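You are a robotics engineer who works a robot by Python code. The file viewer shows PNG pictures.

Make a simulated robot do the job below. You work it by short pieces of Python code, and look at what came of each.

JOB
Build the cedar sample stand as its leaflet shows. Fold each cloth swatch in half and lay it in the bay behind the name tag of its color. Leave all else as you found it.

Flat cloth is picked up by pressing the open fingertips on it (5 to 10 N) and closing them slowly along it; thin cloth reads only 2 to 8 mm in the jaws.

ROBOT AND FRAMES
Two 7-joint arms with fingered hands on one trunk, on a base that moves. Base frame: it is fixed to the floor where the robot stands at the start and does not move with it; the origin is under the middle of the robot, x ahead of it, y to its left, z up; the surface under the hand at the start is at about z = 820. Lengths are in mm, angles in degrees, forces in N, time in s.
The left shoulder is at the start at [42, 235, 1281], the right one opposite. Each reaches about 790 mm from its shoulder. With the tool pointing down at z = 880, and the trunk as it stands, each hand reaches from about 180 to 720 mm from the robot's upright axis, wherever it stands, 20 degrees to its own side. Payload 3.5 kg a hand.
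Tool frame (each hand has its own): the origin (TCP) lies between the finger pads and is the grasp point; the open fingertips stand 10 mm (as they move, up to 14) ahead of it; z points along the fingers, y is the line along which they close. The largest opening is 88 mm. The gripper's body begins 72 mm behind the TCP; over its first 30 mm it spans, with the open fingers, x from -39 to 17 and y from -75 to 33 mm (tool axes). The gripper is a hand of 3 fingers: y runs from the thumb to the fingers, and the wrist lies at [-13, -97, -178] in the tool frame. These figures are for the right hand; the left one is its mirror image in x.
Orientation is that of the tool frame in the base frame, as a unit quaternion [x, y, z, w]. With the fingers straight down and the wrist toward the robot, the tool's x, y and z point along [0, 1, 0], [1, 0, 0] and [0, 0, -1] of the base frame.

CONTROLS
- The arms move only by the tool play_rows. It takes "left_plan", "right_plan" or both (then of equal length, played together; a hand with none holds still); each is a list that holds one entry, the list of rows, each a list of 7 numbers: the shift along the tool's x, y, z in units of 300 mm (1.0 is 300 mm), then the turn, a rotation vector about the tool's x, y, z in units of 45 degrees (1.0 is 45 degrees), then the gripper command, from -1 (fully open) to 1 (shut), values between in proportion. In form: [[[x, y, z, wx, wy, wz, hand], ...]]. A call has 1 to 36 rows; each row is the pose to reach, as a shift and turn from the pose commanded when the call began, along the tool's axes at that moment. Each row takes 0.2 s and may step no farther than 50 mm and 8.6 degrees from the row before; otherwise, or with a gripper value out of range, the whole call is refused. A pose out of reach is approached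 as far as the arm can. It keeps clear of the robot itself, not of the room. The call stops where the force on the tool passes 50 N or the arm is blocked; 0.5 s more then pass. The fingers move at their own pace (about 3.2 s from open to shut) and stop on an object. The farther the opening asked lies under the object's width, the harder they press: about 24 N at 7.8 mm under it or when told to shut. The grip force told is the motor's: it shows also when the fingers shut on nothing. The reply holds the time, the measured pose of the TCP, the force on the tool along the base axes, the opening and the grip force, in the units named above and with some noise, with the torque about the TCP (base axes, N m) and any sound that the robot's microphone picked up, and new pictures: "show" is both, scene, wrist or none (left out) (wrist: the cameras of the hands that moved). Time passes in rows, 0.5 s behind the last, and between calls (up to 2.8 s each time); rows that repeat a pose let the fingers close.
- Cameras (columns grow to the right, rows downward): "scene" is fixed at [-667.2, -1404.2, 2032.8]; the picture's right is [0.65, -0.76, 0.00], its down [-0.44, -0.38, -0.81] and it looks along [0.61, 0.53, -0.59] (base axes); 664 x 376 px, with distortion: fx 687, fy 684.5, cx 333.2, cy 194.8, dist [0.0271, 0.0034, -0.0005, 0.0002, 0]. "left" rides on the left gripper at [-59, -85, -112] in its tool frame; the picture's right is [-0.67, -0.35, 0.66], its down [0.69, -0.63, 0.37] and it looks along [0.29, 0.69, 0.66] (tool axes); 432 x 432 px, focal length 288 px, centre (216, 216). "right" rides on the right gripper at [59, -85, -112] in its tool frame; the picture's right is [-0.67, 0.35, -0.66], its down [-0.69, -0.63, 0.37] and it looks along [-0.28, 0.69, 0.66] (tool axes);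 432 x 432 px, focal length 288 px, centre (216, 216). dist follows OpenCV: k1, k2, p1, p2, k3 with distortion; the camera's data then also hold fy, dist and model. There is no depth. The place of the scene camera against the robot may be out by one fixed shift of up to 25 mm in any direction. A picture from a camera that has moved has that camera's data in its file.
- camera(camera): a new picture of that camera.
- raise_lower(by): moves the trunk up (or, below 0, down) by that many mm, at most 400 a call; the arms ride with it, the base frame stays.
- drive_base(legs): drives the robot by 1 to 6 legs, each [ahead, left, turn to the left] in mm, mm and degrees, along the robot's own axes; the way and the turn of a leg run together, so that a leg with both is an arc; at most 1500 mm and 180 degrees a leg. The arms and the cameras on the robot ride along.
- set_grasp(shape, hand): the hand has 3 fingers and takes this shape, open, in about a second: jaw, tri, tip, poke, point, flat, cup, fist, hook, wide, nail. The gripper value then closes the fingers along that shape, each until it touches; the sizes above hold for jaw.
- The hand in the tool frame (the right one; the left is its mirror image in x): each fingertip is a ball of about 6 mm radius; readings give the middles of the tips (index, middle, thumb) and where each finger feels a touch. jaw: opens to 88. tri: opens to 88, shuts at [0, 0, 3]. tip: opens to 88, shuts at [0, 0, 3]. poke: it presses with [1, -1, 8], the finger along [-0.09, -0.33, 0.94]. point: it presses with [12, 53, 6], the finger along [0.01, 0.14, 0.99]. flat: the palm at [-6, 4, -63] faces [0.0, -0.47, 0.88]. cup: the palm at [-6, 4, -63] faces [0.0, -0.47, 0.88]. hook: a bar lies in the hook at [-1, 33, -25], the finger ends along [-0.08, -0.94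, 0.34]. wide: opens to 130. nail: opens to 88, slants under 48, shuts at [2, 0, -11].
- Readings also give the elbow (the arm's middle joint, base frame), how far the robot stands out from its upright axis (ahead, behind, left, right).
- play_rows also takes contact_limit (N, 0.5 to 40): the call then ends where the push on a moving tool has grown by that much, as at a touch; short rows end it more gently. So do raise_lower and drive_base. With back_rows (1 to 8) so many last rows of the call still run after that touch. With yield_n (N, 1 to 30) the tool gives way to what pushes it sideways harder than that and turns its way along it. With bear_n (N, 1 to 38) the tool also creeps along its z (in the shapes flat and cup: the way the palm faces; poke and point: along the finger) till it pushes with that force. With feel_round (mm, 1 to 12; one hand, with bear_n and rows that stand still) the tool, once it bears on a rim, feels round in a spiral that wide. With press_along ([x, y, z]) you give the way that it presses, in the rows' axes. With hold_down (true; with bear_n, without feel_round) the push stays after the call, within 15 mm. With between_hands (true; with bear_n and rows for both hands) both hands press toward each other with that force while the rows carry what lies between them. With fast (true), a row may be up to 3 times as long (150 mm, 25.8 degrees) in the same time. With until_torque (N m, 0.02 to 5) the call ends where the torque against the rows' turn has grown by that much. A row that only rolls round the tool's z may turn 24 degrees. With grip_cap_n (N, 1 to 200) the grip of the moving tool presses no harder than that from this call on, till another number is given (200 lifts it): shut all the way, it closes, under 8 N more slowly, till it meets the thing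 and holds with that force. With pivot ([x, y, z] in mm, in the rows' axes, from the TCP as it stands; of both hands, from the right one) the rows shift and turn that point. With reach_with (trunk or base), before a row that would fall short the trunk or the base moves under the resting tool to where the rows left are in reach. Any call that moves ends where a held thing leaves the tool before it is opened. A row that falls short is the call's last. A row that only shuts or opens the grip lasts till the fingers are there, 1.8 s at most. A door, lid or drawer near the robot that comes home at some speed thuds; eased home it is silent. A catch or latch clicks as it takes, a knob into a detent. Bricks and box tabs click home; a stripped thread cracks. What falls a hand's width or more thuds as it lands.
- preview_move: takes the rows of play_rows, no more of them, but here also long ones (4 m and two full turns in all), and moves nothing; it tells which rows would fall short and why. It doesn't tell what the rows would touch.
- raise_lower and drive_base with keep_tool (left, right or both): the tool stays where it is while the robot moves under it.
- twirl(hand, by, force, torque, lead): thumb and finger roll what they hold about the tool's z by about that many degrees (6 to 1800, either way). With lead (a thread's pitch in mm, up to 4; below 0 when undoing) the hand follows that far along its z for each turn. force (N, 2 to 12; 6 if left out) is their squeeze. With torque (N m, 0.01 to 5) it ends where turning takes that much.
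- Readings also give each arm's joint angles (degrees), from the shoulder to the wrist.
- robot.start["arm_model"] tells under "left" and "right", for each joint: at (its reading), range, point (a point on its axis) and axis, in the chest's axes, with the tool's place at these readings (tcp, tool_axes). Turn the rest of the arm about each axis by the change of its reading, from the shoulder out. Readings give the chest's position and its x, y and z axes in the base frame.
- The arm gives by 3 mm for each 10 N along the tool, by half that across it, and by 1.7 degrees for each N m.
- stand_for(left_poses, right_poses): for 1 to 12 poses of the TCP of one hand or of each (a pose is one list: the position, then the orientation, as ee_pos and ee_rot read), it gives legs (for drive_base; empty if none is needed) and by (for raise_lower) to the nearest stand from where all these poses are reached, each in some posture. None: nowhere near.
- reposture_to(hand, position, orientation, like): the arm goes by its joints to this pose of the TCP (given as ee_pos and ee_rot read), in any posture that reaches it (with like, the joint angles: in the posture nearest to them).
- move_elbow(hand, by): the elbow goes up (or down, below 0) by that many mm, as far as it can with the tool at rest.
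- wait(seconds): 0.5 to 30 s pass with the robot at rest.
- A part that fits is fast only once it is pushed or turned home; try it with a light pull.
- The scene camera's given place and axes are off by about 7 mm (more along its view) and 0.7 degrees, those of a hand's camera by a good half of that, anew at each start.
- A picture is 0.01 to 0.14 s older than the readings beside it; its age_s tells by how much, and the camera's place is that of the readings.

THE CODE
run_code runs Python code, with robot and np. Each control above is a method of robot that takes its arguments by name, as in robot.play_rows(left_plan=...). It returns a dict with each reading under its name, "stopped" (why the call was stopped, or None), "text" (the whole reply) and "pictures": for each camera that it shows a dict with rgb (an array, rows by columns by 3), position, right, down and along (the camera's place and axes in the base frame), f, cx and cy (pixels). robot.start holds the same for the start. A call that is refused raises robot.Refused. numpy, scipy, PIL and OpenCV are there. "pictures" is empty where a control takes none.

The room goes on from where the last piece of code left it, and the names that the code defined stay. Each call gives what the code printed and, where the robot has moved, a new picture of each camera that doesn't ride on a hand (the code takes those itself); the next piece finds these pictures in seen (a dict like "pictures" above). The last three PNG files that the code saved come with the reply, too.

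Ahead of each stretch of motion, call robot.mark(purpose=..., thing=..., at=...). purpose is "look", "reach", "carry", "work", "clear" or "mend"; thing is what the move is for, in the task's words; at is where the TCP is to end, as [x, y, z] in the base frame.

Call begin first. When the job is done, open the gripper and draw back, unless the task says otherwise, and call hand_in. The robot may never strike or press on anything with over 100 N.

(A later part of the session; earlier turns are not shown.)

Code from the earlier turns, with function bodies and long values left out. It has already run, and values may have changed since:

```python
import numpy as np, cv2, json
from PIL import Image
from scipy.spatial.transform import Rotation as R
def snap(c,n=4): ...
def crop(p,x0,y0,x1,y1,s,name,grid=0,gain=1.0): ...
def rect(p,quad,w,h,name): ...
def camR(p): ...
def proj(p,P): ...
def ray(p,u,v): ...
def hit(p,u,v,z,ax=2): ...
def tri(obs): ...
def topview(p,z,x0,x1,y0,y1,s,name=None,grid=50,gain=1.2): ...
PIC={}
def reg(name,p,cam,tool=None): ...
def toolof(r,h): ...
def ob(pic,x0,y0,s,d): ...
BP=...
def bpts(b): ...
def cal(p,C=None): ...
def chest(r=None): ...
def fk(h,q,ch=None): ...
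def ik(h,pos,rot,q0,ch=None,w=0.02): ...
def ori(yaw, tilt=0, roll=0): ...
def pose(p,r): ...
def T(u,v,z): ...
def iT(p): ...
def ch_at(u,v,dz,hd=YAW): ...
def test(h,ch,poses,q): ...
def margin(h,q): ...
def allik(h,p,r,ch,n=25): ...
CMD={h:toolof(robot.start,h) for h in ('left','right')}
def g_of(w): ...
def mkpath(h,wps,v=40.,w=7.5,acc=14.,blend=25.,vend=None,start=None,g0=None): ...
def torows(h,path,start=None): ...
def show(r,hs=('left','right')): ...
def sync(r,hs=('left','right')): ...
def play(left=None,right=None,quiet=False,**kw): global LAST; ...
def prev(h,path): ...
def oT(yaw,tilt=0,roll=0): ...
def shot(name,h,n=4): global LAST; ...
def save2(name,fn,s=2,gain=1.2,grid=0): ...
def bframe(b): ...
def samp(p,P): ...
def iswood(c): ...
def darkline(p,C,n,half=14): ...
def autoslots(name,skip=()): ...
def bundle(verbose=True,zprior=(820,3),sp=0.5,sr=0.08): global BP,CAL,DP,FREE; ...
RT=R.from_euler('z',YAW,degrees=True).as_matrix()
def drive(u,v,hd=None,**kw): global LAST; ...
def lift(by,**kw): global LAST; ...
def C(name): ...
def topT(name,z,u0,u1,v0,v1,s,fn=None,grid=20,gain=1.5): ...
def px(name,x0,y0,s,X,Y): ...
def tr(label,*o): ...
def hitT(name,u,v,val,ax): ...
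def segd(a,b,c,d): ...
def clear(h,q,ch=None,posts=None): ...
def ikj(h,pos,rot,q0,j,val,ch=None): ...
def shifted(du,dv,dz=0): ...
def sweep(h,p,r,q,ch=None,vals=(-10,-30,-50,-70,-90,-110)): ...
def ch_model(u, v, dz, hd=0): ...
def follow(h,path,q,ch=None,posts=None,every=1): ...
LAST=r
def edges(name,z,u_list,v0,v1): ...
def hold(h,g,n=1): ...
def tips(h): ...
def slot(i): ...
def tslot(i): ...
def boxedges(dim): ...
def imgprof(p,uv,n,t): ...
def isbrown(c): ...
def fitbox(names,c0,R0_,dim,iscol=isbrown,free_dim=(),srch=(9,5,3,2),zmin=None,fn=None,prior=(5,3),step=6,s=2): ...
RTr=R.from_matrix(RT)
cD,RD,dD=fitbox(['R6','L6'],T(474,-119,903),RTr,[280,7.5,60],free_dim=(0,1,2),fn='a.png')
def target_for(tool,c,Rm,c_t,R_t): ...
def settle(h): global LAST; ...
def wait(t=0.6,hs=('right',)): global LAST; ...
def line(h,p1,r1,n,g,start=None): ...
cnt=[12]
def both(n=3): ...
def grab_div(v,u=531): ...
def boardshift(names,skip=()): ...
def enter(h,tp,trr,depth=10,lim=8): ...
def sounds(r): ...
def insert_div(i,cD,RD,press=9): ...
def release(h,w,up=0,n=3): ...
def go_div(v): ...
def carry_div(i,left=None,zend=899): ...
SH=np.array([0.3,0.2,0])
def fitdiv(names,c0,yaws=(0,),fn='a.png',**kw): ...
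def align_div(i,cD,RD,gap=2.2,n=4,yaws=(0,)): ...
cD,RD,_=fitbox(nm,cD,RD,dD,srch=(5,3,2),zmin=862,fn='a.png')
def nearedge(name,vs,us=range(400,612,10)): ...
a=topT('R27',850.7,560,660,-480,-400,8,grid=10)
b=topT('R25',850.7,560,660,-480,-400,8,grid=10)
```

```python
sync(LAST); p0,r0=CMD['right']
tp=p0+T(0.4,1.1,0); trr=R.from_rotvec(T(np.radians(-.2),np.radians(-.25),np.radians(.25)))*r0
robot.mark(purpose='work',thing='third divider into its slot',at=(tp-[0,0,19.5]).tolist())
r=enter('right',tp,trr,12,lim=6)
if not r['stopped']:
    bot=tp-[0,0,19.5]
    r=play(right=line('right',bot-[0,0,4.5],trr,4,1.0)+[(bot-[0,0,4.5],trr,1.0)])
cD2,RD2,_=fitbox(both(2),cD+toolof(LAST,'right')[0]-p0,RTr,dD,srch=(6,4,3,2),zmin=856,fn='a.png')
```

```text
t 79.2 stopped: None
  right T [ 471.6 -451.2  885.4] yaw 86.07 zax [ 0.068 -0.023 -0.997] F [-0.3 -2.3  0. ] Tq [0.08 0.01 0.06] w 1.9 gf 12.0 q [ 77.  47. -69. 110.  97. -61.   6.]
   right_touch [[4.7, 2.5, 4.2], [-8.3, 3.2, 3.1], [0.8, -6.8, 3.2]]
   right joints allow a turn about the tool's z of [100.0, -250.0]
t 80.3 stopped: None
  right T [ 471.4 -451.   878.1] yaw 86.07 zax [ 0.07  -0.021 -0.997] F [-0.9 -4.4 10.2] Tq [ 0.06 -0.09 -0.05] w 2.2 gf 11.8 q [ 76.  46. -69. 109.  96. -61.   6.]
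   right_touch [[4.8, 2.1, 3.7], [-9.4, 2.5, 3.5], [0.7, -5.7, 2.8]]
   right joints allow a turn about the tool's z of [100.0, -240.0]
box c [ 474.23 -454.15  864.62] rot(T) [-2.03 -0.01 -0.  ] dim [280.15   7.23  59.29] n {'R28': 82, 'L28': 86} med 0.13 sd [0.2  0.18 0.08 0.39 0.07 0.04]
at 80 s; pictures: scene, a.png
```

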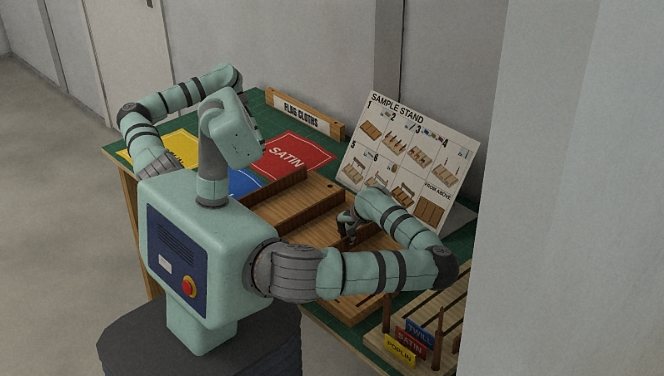

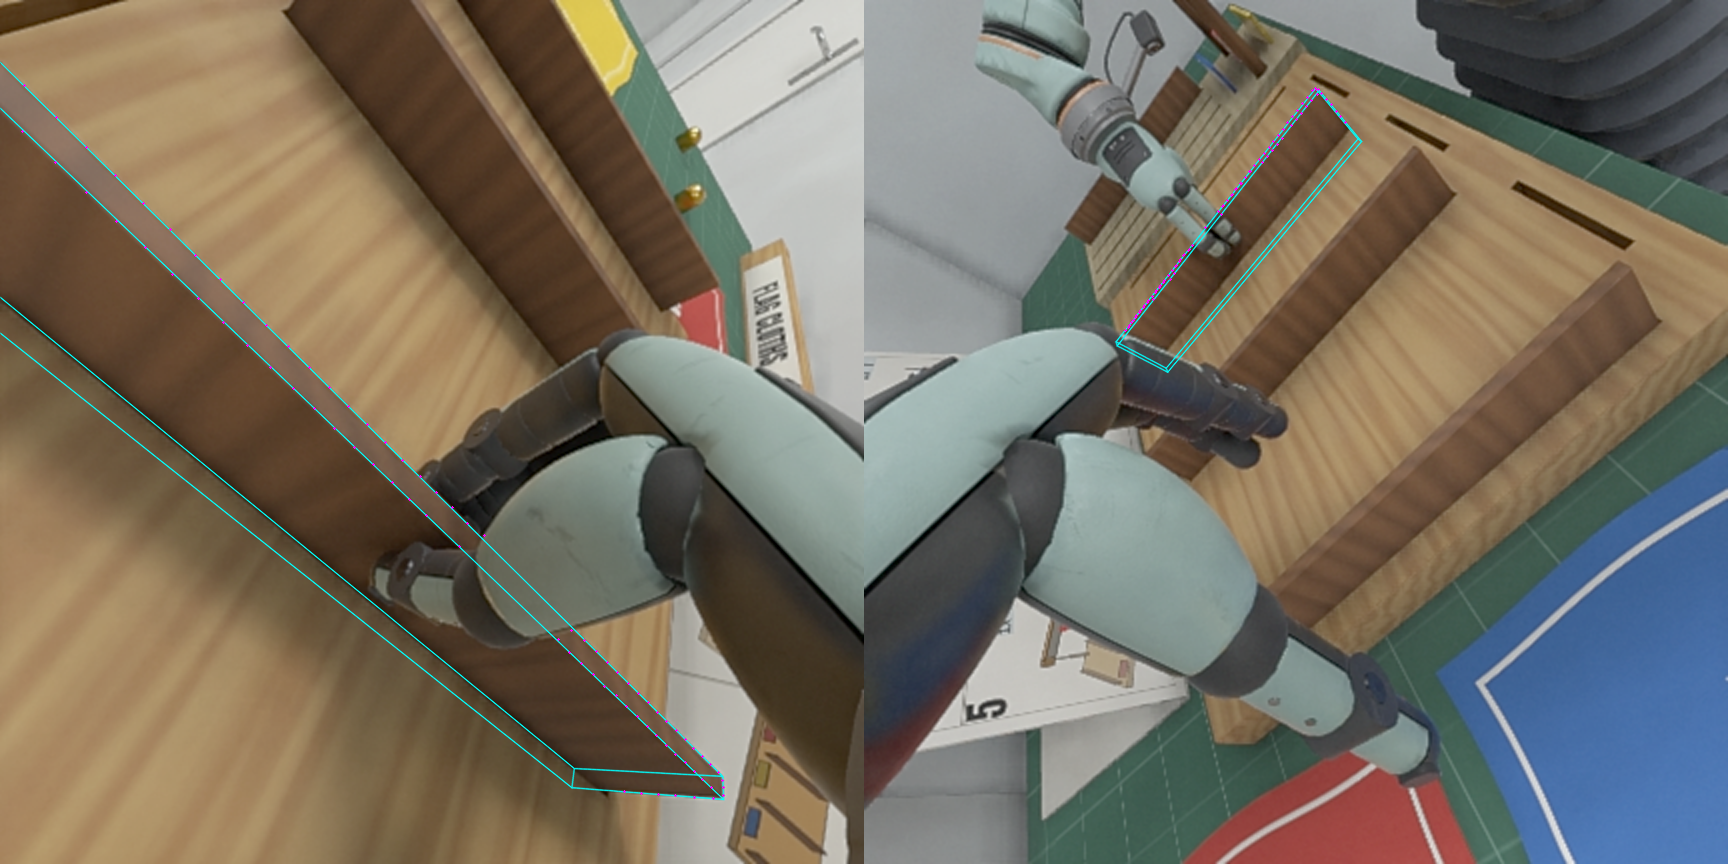

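```python
robot.mark(purpose='clear',thing='third divider',at=T(474,-455,935).tolist())
release('right',30,3)
go_div(-873.0); tips('right')
s=slot(4)+SH; sync(LAST); p0=iT(CMD['right'][0]); rr=R.from_rotvec(T(np.radians(.3),np.radians(-.6),0))*oT(90)
end=T(s[0]-1,s[1]+1,902)
robot.mark(purpose='carry',thing='fourth divider',at=end.tolist())
pth=mkpath('right',[(T(p0[0],p0[1],950),),(T(p0[0],-690,958),),(T(s[0]+25,s[1],950),rr),(T(s[0]-1,s[1]+1,930),),(end,)],blend=15,acc=7,v=32)
q=follow('right',pth,np.array(LAST['right_joint angles']),every=3)
```

```text
open 24.8 [-1.2, -1.8, 1.2]
t 87.5 stopped: None
  right T [ 531.  -873.8  873.1] yaw 90.01 zax [-0.004  0.002 -1.   ] F [-3.7  0.8  1.3] Tq [ 0.01 -0.33 -0.15] w 3.5 gf 12.1 q [ 58.  76. -54.  65. 157. -98. -66.]
   left_mean force [0.6, 2.99, -0.2]
   right_mean force [-2.25, 0.25, -0.14]
   right_touch [[4.4, 2.2, 4.4], [-9.1, 2.1, 2.8], [-0.5, -5.8, 2.0]]
   right joints allow a turn about the tool's z of [70.0, -40.0]
clear 108.8716814654408
right tips [[5.8, 4.7, 3.7], [-8.8, 5.7, 2.1], [0.2, -9.4, 1.6]] [('right_touch', [[4.4, 2.2, 4.4], [-9.1, 2.1, 2.8], [-0.5, -5.8, 2.0]])]
    [ 531. -874.  880.] [ 58.  76. -54.  64. 158. -99. -65.] 0.0 elbow [ 262. -942. 1105.] clear 109
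    [ 531. -872.  942.] [  63.   80.  -53.   67.  162. -106.  -57.] 0.0 elbow [ 258. -946. 1132.] clear 135
    [ 531. -785.  954.] [ 65.  80. -53.  83. 155. -94. -48.] 0.0 elbow [ 264. -943. 1136.] clear 126
    [ 529. -689.  957.] [ 70.  74. -55.  94. 145. -84. -36.] 0.0 elbow [ 290. -925. 1130.] clear 107
    [ 485. -623.  938.] [ 68.  73. -56. 109. 133. -72. -26.] 0.0 elbow [ 292. -923. 1120.] clear 91
    [ 473. -622.  902.] [ 63.  72. -57. 111. 127. -67. -28.] 0.0 elbow [ 286. -926. 1104.] clear 68
at 87 s; pictures: scene
```

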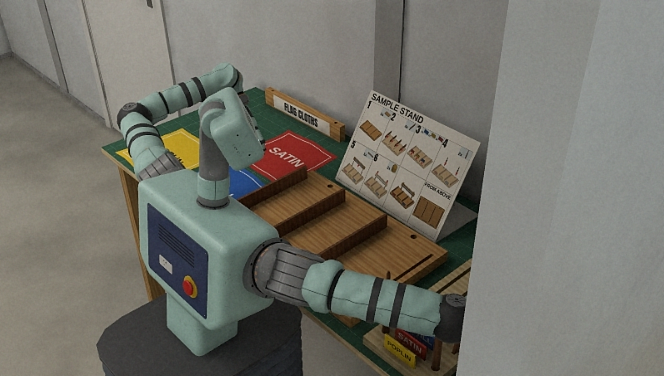

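```python
r=play(right=pth); print('clear',clear('right',r['right_joint angles']))
r=robot.move_elbow(hand='right',by=35); LAST=r; show(r,['right']); print('clear',clear('right',r['right_joint angles'])); tips('right')
wait(0.6)
cD,RD,_=fitdiv(both(),T(s[0],s[1],888),(-6,-3,0,3,6)); print(s)
try: nearedge(f'R{cnt[0]}',s[1])
except Exception as e: print(e)
```

```text
t 90.9 stopped: None
  right T [ 473.2 -621.6  901.6] yaw 90.02 zax [ 0.014  0.003 -1.   ] F [ 0.4 -1.3 -0.6] Tq [-0.04  0.13  0.13] w 4.1 gf 12.1 q [ 64.  72. -58. 112. 126. -67. -28.]
   right_touch [[4.8, 2.0, 3.9], [-10.6, 1.9, 3.3], [-0.1, -5.3, 2.3]]
   right joints allow a turn about the tool's z of [120.0, -90.0]
clear 70.99153965736592
t 91.9 stopped: None
  right T [ 473.7 -622.   901.3] yaw 89.90 zax [ 0.014  0.003 -1.   ] F [-2.3 -1.9  0.6] Tq [ 0.16 -0.38 -0.11] w 3.5 gf 11.4 q [ 75.  76. -72. 112. 130. -58. -34.]
   right_touch [[2.3, 2.1, 3.3], [-9.9, 1.2, 2.8], [-0.8, -6.2, 2.0]]
clear 98.03360978275401
right tips [[2.2, 4.2, 2.5], [-9.8, 5.8, 2.7], [-0.2, -10.1, 2.5]] [('right_touch', [[2.3, 2.1, 3.3], [-9.9, 1.2, 2.8], [-0.8, -6.2, 2.0]])]
t 92.5 stopped: None
  right T [ 473.5 -621.9  901.2] yaw 89.90 zax [ 0.012  0.003 -1.   ] F [-1.  -1.2 -0.4] Tq [ 0.15 -0.18 -0.03] w 3.5 gf 11.7 q [ 75.  76. -72. 112. 130. -58. -34.]
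   left_mean force [0.1, 1.27, 0.6]
   right_mean force [-1.88, -1.12, -0.03]
   right_touch [[2.5, 2.1, 3.0], [-8.8, 1.2, 2.4], [-0.7, -6.3, 2.3]]
box c [ 476.79 -625.03  886.69] rot(T) [ 1.05 -3.04 -0.93] dim [280.15   7.23  59.29] n {'R29': 128, 'L29': 122} med 0.17 sd [0.23 0.06 0.09 0.07 0.05 0.04]
[ 474.5 -623.2  850.7]
R29 slot centre v -623.90 yaw -0.01 n 17
at 92 s; pictures: scene, a.png
```

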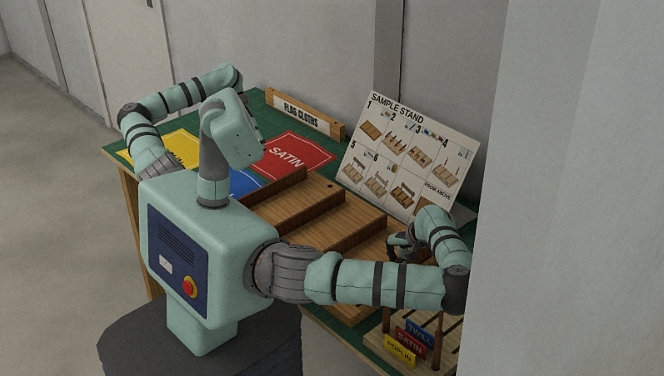

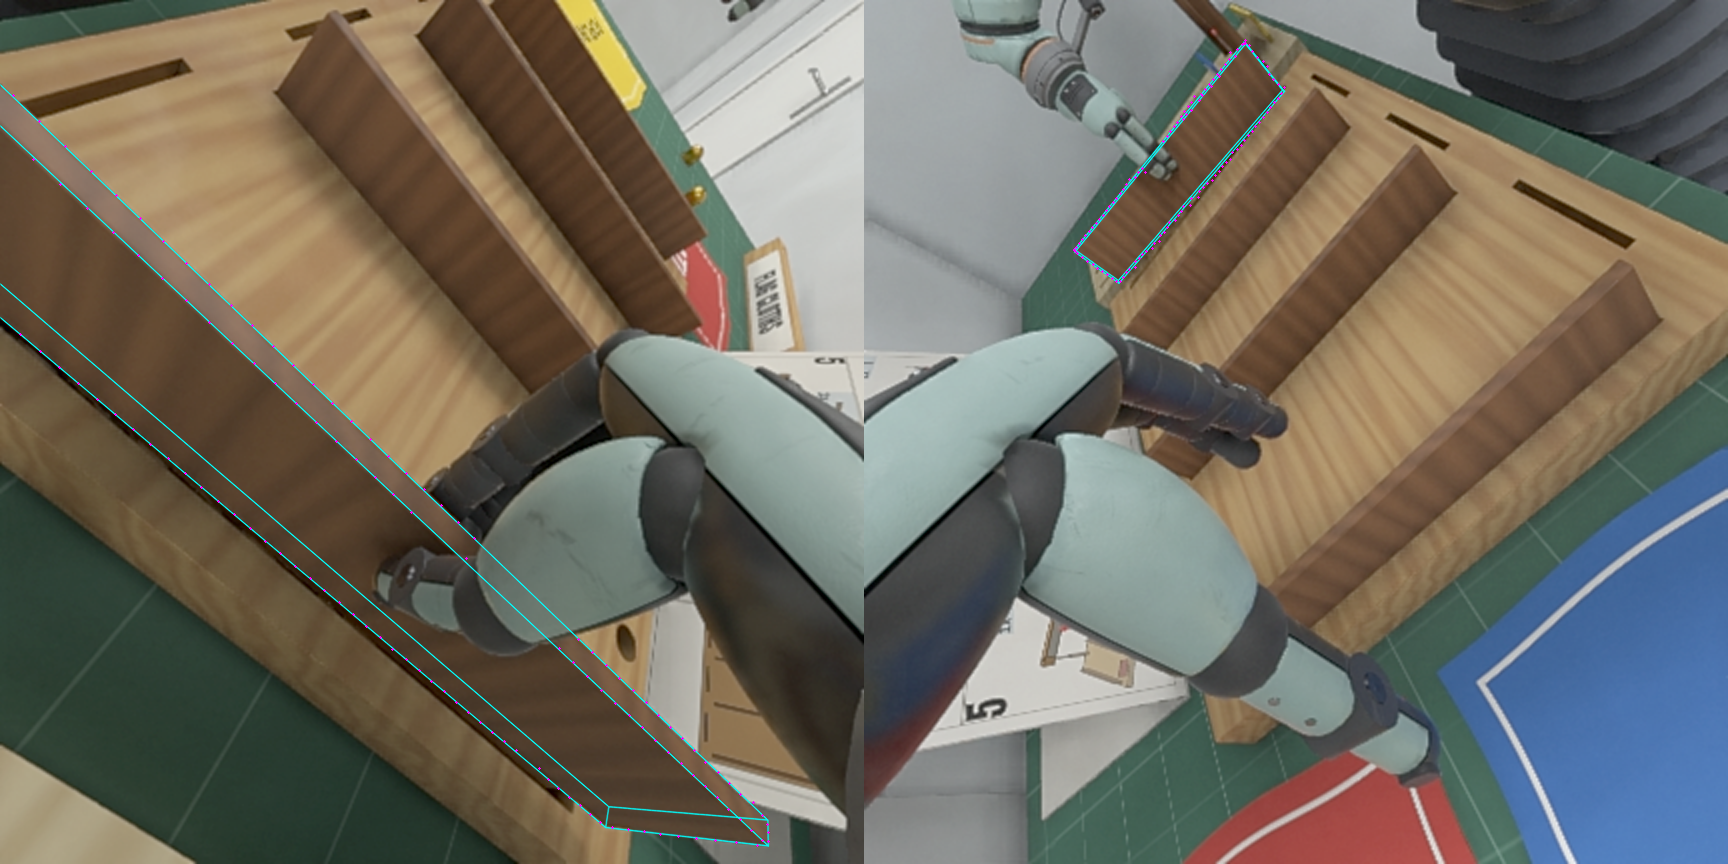

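```python
SH=np.array([0.2,-0.2,0])
cD,RD,_=align_div(4,cD,RD,gap=3.0,n=6,yaws=(-3,0,3))
nm=[f'R{cnt[0]}',f'L{cnt[0]}']
_=fitbox(nm[:1],cD,RD,dD,srch=(3,2))
try: nearedge(nm[0],s[1])
except Exception as e: print(e)
```

```text
t 94.1 stopped: None
  right T [ 471.2 -620.7  898.2] yaw 90.95 zax [-0.039 -0.02  -0.999] F [ 0.3 -2.6 -0.7] Tq [ 0.33  0.11 -0.08] w 2.7 gf 11.7 q [ 76.  74. -73. 110. 133. -62. -33.]
   left_mean force [0.02, 1.94, 0.19]
   right_mean force [-0.22, -2.37, -0.72]
   right_touch [[2.0, 1.6, 2.3], [-8.2, 2.5, 3.3], [-1.0, -6.8, 1.9]]
   right joints allow a turn about the tool's z of [130.0, -70.0]
box c [ 473.77 -624.13  883.46] rot(T) [-0.34  1.24 -1.01] dim [280.15   7.23  59.29] n {'R30': 129, 'L30': 125} med 0.24 sd [0.24 0.09 0.14 0.08 0.06 0.04]
target [ 474.4 -623.6  883.4]
right tips [[2.2, 4.2, 2.5], [-8.7, 6.0, 2.6], [-0.2, -10.1, 2.5]] [('right_touch', [[2.0, 1.6, 2.3], [-8.2, 2.5, 3.3], [-1.0, -6.8, 1.9]])]
box c [ 472.47 -624.83  884.61] rot(T) [ 0.01  1.28 -0.96] dim [280.15   7.23  59.29] n {'R30': 129} med 0.14 sd [1.29 0.24 0.56 0.17 0.15 0.11]
R30 slot centre v -624.01 yaw -0.03 n 5
at 94 s; pictures: scene, a.png
```

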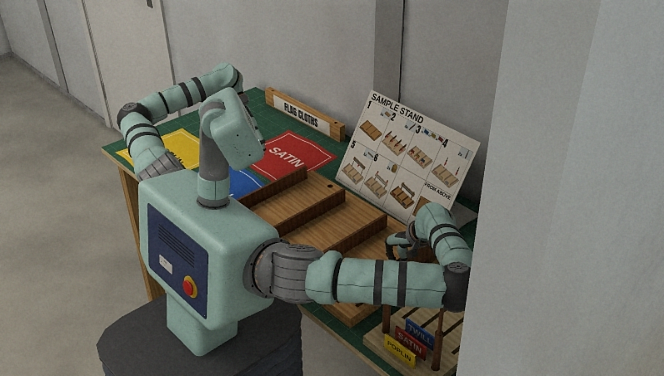

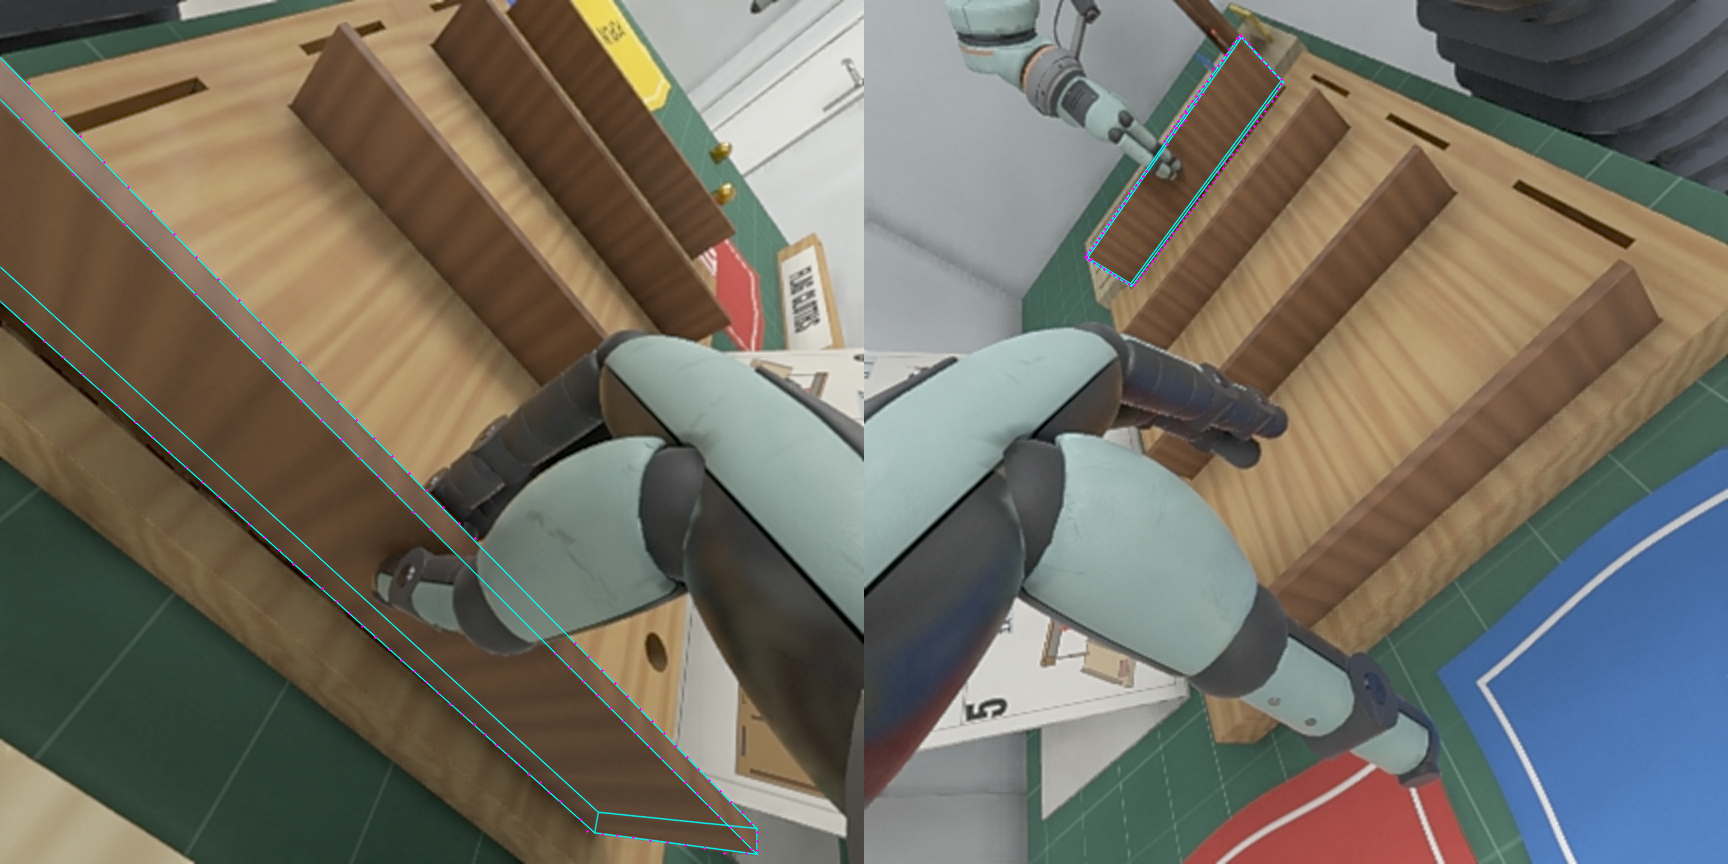

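```python
cD,RD,_=align_div(4,cD,RD,gap=2.5,n=4,yaws=(-2,0,2))
nm=[f'R{cnt[0]}',f'L{cnt[0]}']
_=fitbox(nm[:1],cD,RD,dD,srch=(3,2))
try: nearedge(nm[0],s[1])
except Exception as e: print(e)
```

```text
t 95.4 stopped: None
  right T [ 471.8 -620.   897.6] yaw 91.62 zax [-0.019 -0.011 -1.   ] F [-0.8 -1.5 -3.3] Tq [ 0.34 -0.01 -0.02] w 3.5 gf 12.0 q [ 76.  74. -73. 110. 132. -61. -34.]
   left_mean force [-0.01, 1.94, 0.2]
   right_mean force [-1.18, -1.22, -1.88]
   right_touch [[5.3, -0.3, 2.6], [-9.5, 2.3, 3.5], [-0.4, -7.1, 1.6]]
   right joints allow a turn about the tool's z of [130.0, -70.0]
box c [ 475.3  -623.46  882.91] rot(T) [2.53 2.51 4.33] dim [280.15   7.23  59.29] n {'R31': 47, 'L31': 118} med 0.28 sd [0.27 0.1  0.11 0.26 0.08 0.1 ]
target [ 474.4 -623.6  882.9]
right tips [[5.8, 4.2, 3.8], [-8.7, 6.0, 2.6], [-1.9, -10.8, 2.5]] [('right_touch', [[5.3, -0.3, 2.6], [-9.5, 2.3, 3.5], [-0.4, -7.1, 1.6]])]
box c [ 473.9  -620.01  877.35] rot(T) [1.78 0.1  2.92] dim [280.15   7.23  59.29] n {'R31': 44} med 0.64 sd [4.21 2.15 3.44 0.97 1.06 0.78]
R31 slot centre v -624.00 yaw 0.05 n 9
at 95 s; pictures: scene, a.png
```

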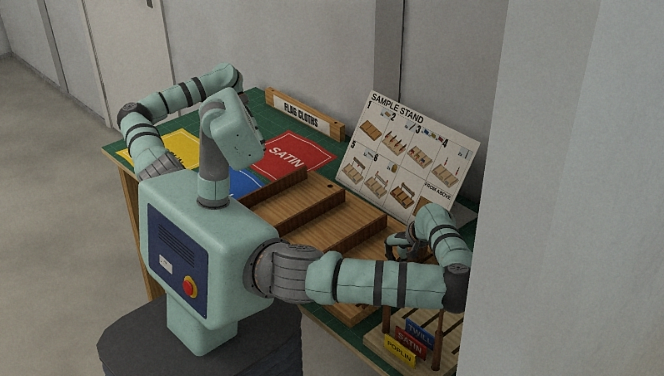

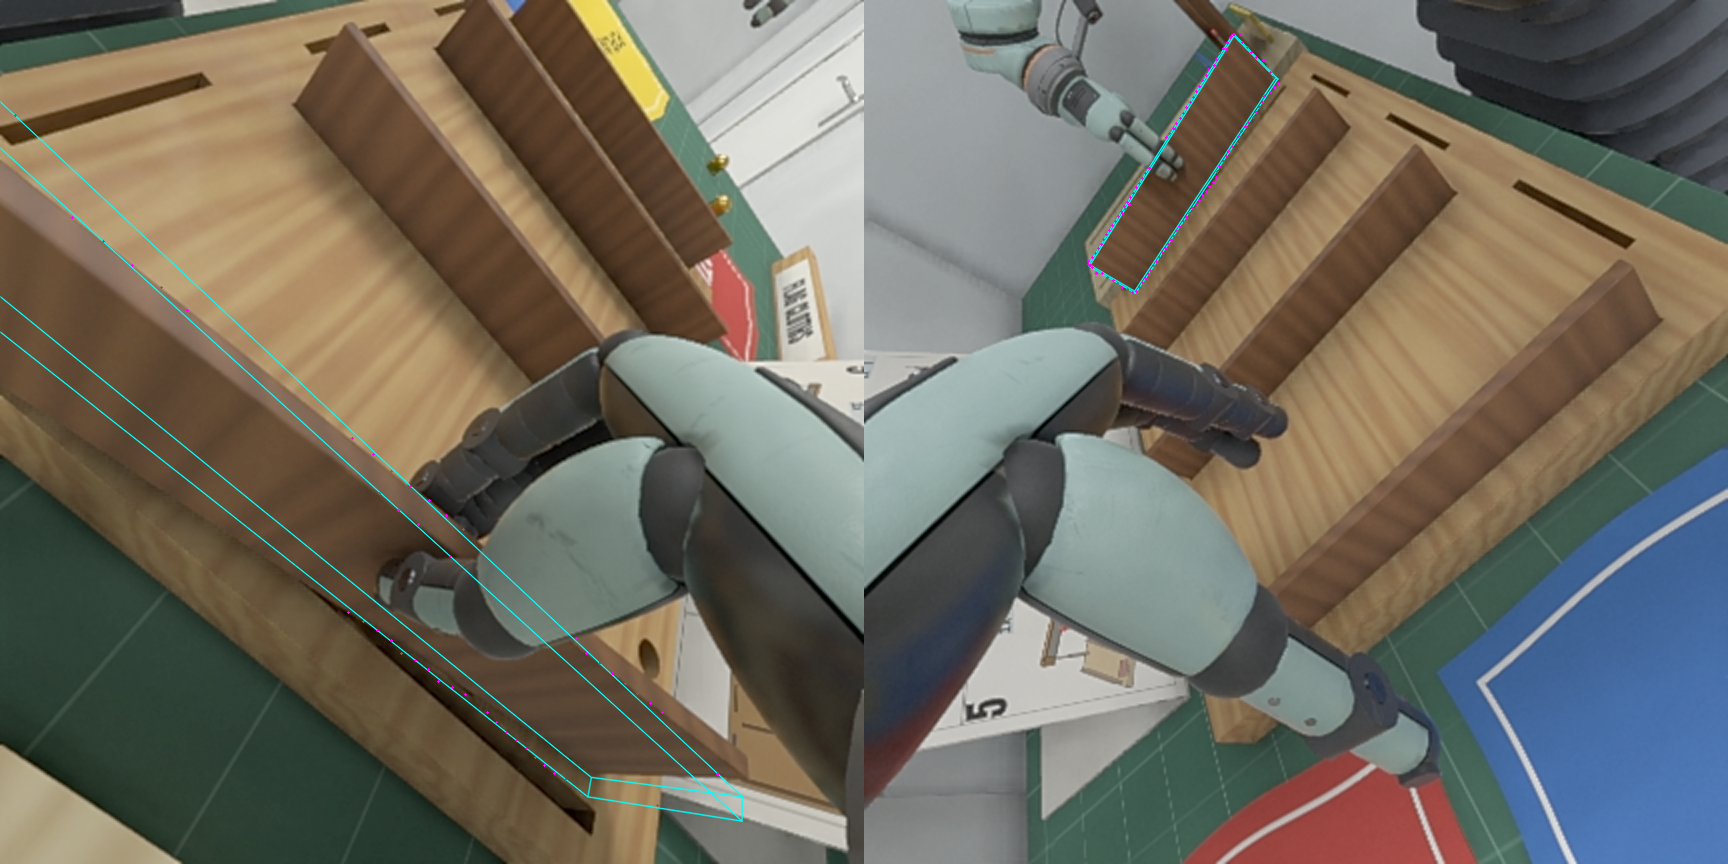

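```python
_=fitdiv(nm,T(474,-623.5,883),(6,9,12),fn=None)
for k in range(2):
    wait(0.6); tips('right')
    cD,RD,_=fitdiv(both(2),T(474,-623.5,883),(-6,-3,0,3,6,9,12))
```

```text
box c [ 473.78 -623.84  883.13] rot(T) [-0.88  1.    8.62] dim [280.15   7.23  59.29] n {'R31': 121, 'L31': 120} med 0.18 sd [0.23 0.07 0.1  0.08 0.06 0.04]
t 96.0 stopped: None
  right T [ 471.8 -620.1  897.6] yaw 91.62 zax [-0.019 -0.011 -1.   ] F [-0.7 -1.4 -3.3] Tq [ 0.31  0.01 -0.02] w 3.5 gf 11.5 q [ 76.  74. -73. 110. 133. -61. -34.]
   left_mean force [-0.02, 1.94, 0.19]
   right_mean force [-0.83, -1.28, -3.37]
   right_touch [[4.1, 1.1, 2.7], [-8.3, 2.3, 2.8], [-1.4, -7.5, 1.8]]
right tips [[3.8, 3.4, 3.3], [-8.7, 6.0, 2.6], [-0.5, -11.3, 2.1]] [('right_touch', [[4.1, 1.1, 2.7], [-8.3, 2.3, 2.8], [-1.4, -7.5, 1.8]])]
box c [ 474.22 -623.88  883.05] rot(T) [-1.73  0.18  6.63] dim [280.15   7.23  59.29] n {'R32': 121, 'L32': 127} med 0.17 sd [0.24 0.07 0.1  0.07 0.05 0.04]
t 96.6 stopped: None
  right T [ 471.8 -620.1  897.6] yaw 91.62 zax [-0.019 -0.011 -1.   ] F [-0.8 -1.4 -3.4] Tq [ 0.32  0.   -0.02] w 3.5 gf 12.0 q [ 76.  74. -73. 110. 133. -61. -34.]
   left_mean force [-0.02, 1.96, 0.18]
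   right_mean force [-0.84, -1.3, -3.39]
   right_touch [[3.7, 1.2, 2.9], [-9.5, 1.4, 3.1], [-0.9, -7.6, 1.9]]
right tips [[3.8, 3.4, 3.3], [-8.7, 6.0, 2.6], [-0.5, -11.3, 2.1]] [('right_touch', [[3.7, 1.2, 2.9], [-9.5, 1.4, 3.1], [-0.9, -7.6, 1.9]])]
box c [ 474.16 -623.86  882.99] rot(T) [-1.58  0.24  6.71] dim [280.15   7.23  59.29] n {'R33': 121, 'L33': 124} med 0.19 sd [0.25 0.07 0.11 0.08 0.06 0.04]
at 97 s; pictures: scene, a.png
```

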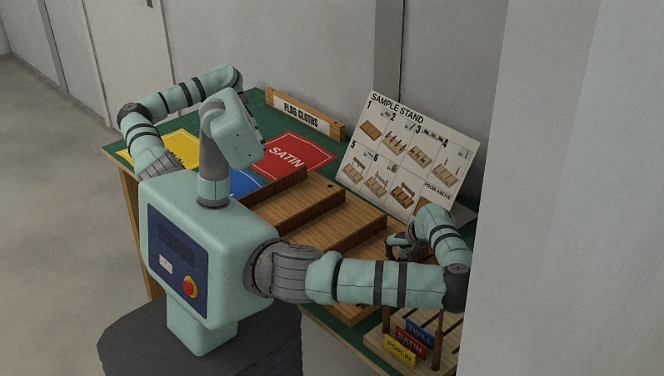

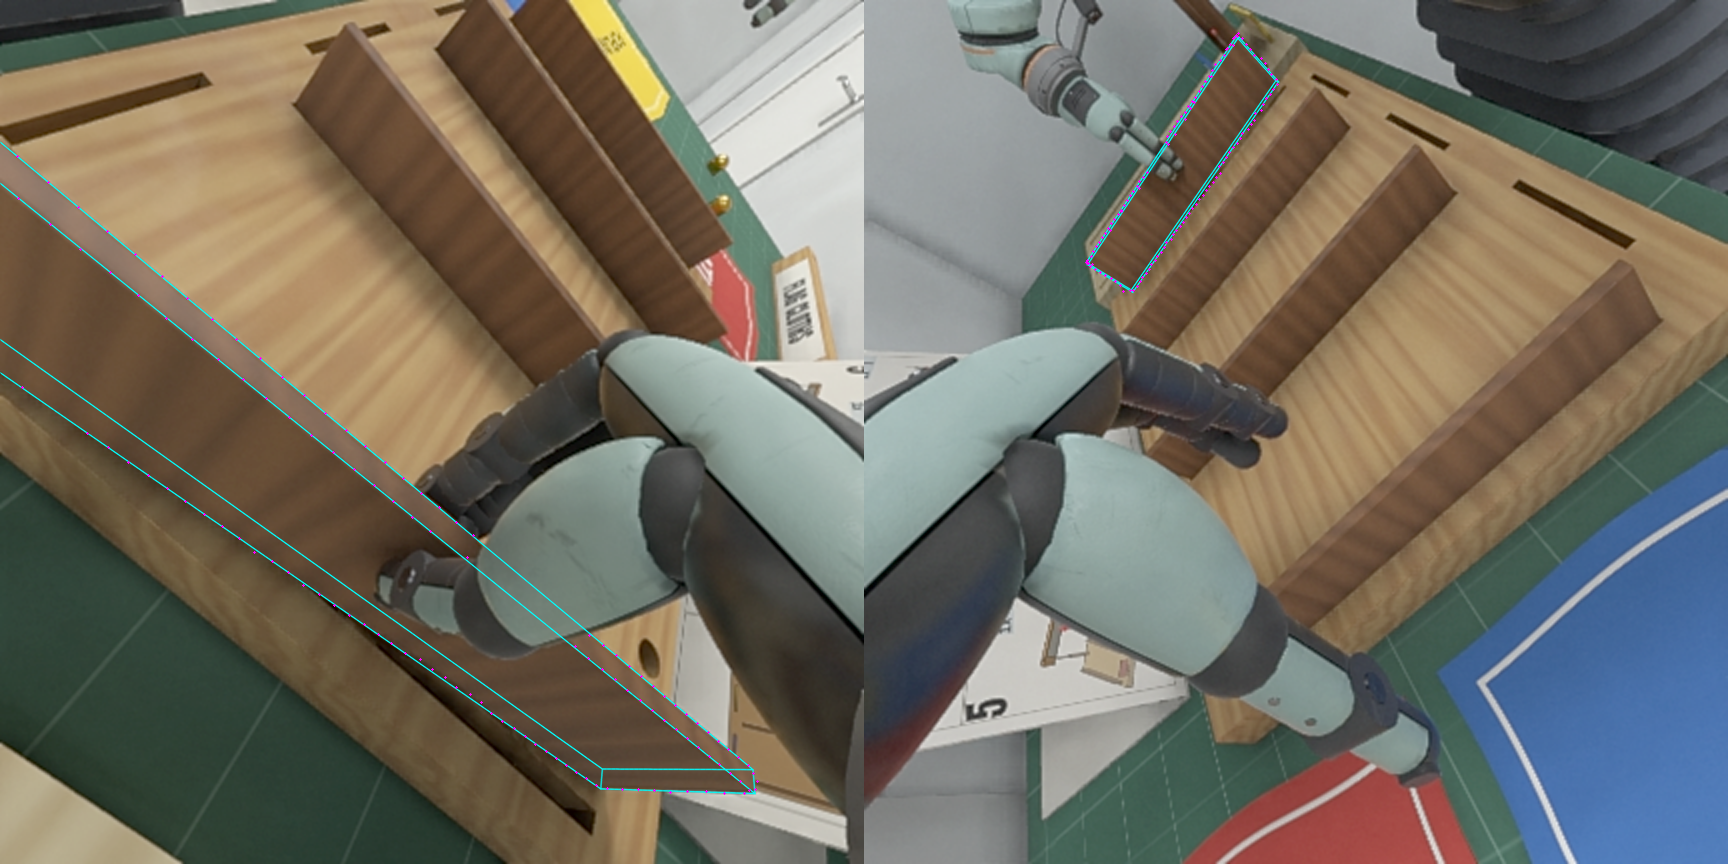

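```python
cD,RD,_=align_div(4,cD,RD,gap=2.5,n=6,yaws=(-6,-3,0,3,6))
e=np.degrees(R.from_matrix(RT.T@RD.as_matrix()).as_rotvec()); print(e)
if abs(e[2])<0.7 and abs(e[1])<0.8 and np.abs(iT(cD)[:2]-(slot(4)+SH)[:2]).max()<1.5:
    o=insert_div(4,cD,RD,press=4.5)
```

```text
t 98.9 stopped: None
  right T [ 472.5 -620.5  897.4] yaw 85.07 zax [-0.014  0.018 -1.   ] F [ 1.5 -0.7 -2.3] Tq [0.1  0.45 0.23] w 3.0 gf 12.2 q [ 74.  76. -73. 113. 128. -55. -30.]
   left_mean force [-0.01, 1.99, 0.1]
   right_mean force [0.73, -1.22, -0.35]
   right_touch [[5.0, 0.5, 2.6], [-9.1, 2.0, 3.4], [-0.5, -7.4, 2.4]]
   right joints allow a turn about the tool's z of [120.0, -80.0]
box c [ 473.93 -623.77  882.27] rot(T) [ 0.85  0.56 -0.68] dim [280.15   7.23  59.29] n {'R34': 120, 'L34': 120} med 0.24 sd [0.25 0.1  0.14 0.08 0.07 0.05]
target [ 474.4 -623.6  882.9]
right tips [[4.7, 4.0, 2.7], [-8.7, 6.0, 2.6], [0.4, -10.8, 3.1]] [('right_touch', [[5.0, 0.5, 2.6], [-9.1, 2.0, 3.4], [-0.5, -7.4, 2.4]])]
[ 0.8  0.6 -0.7]
t 100.3 stopped: stopped in row 5 (right hand): the force on the tool changed by as much as was asked; the commanded pose now lies on the row's line, as far along as the tool got
  right T [ 472.7 -619.7  894.7] yaw 85.99 zax [-0.004  0.006 -1.   ] F [-2.7 -0.1  1.1] Tq [-0.28 -0.26 -0.08] w 3.5 gf 12.4 q [ 74.  76. -73. 113. 127. -56. -30.]
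   right_touch [[5.0, 1.3, 2.9], [-9.9, 2.7, 2.8], [0.8, -7.4, 1.7]]
   right joints allow a turn about the tool's z of [120.0, -90.0]
   stopped in row 5 (right hand) the force on the tool changed by as much as was asked; the commanded pose now lies on the row's line, as far along as the tool got
at 100 s; pictures: scene, a.png
```

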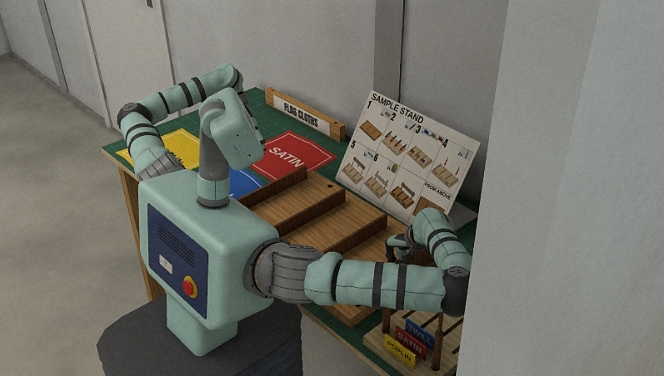

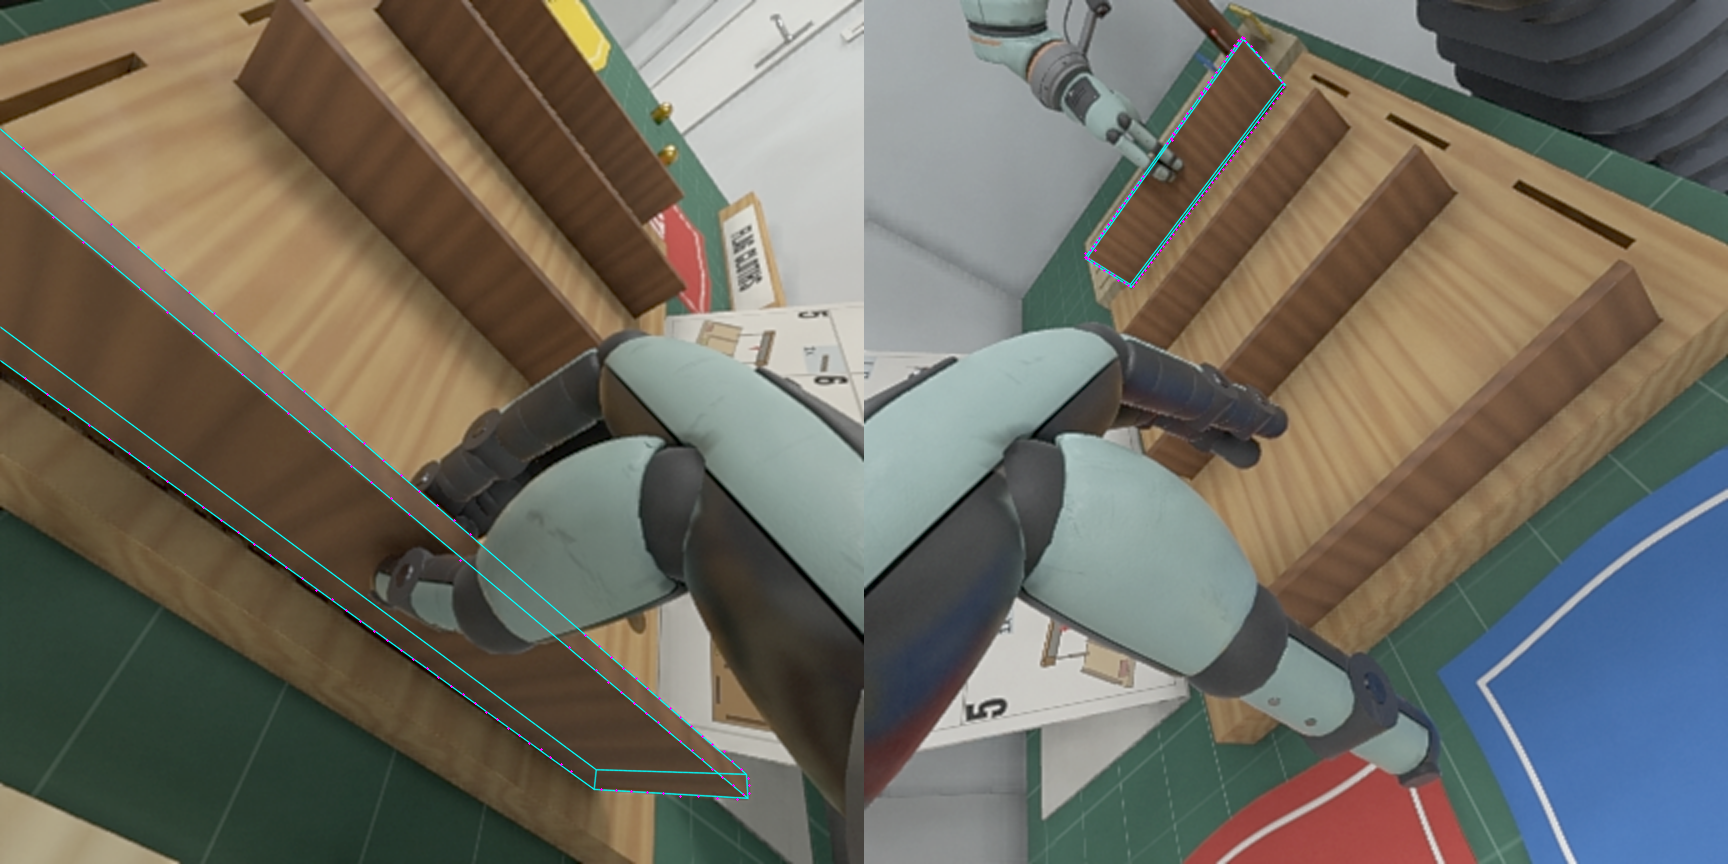

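```python
tips('right'); nm=both()
cD,RD,_=fitdiv(nm,T(474,-623.5,880),(-3,0,3),zmin=856)
_=fitbox(nm[:1],cD,RD,dD,srch=(3,2),zmin=856)
a=topT(nm[0],850.7,380,660,-660,-590,4,grid=10,gain=1.9); Image.fromarray(a).save('b.png')
crop(PIC[nm[1]],100,10,230,160,7,'c.png',0,1.5)
```

```text
right tips [[4.7, 4.0, 2.7], [-8.7, 6.0, 2.6], [0.9, -11.5, 2.1]] [('right_touch', [[5.0, 1.3, 2.9], [-9.9, 2.7, 2.8], [0.8, -7.4, 1.7]])]
box c [ 473.79 -623.3   880.72] rot(T) [-0.25 -0.   -1.76] dim [280.15   7.23  59.29] n {'R35': 84, 'L35': 71} med 0.15 sd [0.25 0.14 0.11 0.26 0.08 0.05]
box c [ 475.19 -624.99  882.46] rot(T) [-0.67  1.02 -0.88] dim [280.15   7.23  59.29] n {'R35': 83} med 0.12 sd [3.03 0.86 0.98 0.33 0.62 0.5 ]
at 100 s; pictures: a.png, b.png, c.png
```

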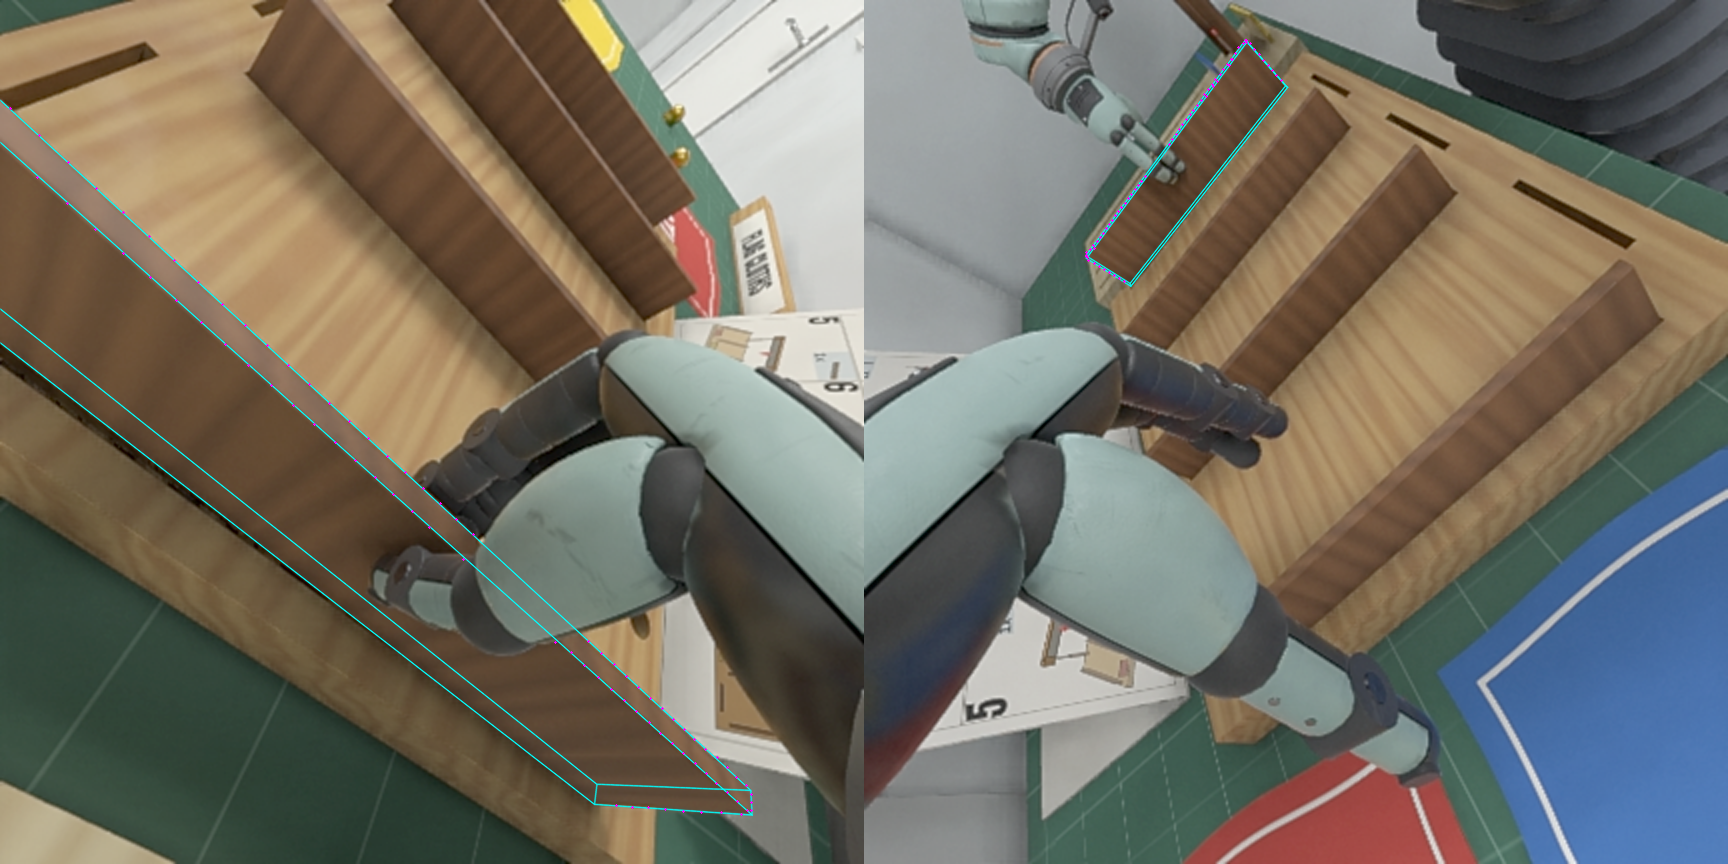

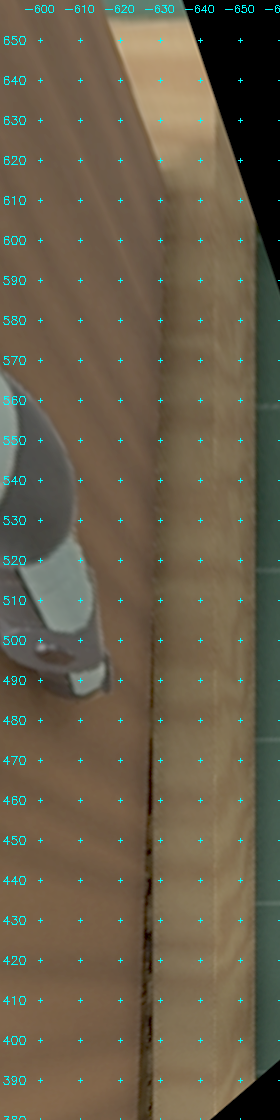

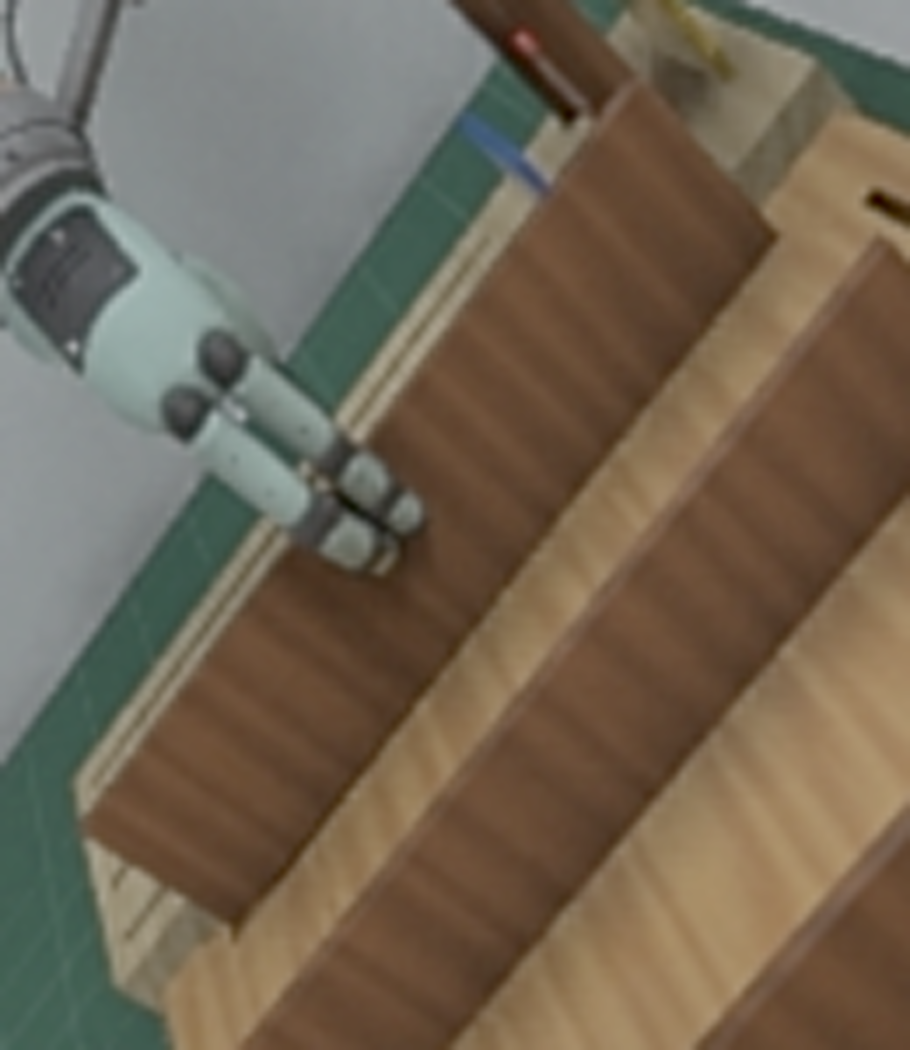

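```python
sync(LAST); p0,r0=CMD['right']
tp=p0+T(0.2,-0.2,-0.6); trr=R.from_euler('z',3.2,degrees=True)*r0
r=play(right=line('right',tp,trr,6,1.0)+[(tp,trr,1.0)]); tips('right')
nm=both()
cD,RD,_=fitdiv(nm,T(474,-623.5,880),(-3,0,3),zmin=856)
a=topT(nm[0],850.7,380,660,-660,-590,4,grid=10,gain=1.9); Image.fromarray(a).save('b.png')
```

```text
t 101.8 stopped: None
  right T [ 472.7 -620.2  894.7] yaw 88.75 zax [-0.008  0.004 -1.   ] F [-1.2 -2.1 -0.5] Tq [ 0.2  -0.03 -0.15] w 3.5 gf 12.1 q [ 74.  75. -72. 112. 130. -58. -33.]
   right_touch [[5.2, 1.3, 2.5], [-8.0, 0.5, 2.1], [1.1, -7.3, 1.4]]
   right joints allow a turn about the tool's z of [120.0, -90.0]
right tips [[4.7, 5.4, 2.3], [-8.5, 4.9, 2.0], [0.9, -11.5, 2.1]] [('right_touch', [[5.2, 1.3, 2.5], [-8.0, 0.5, 2.1], [1.1, -7.3, 1.4]])]
box c [ 473.76 -623.59  880.79] rot(T) [ 0.12 -0.02 -1.63] dim [280.15   7.23  59.29] n {'R36': 86, 'L36': 76} med 0.15 sd [0.23 0.13 0.1  0.25 0.07 0.05]
at 102 s; pictures: scene, a.png, b.png
```

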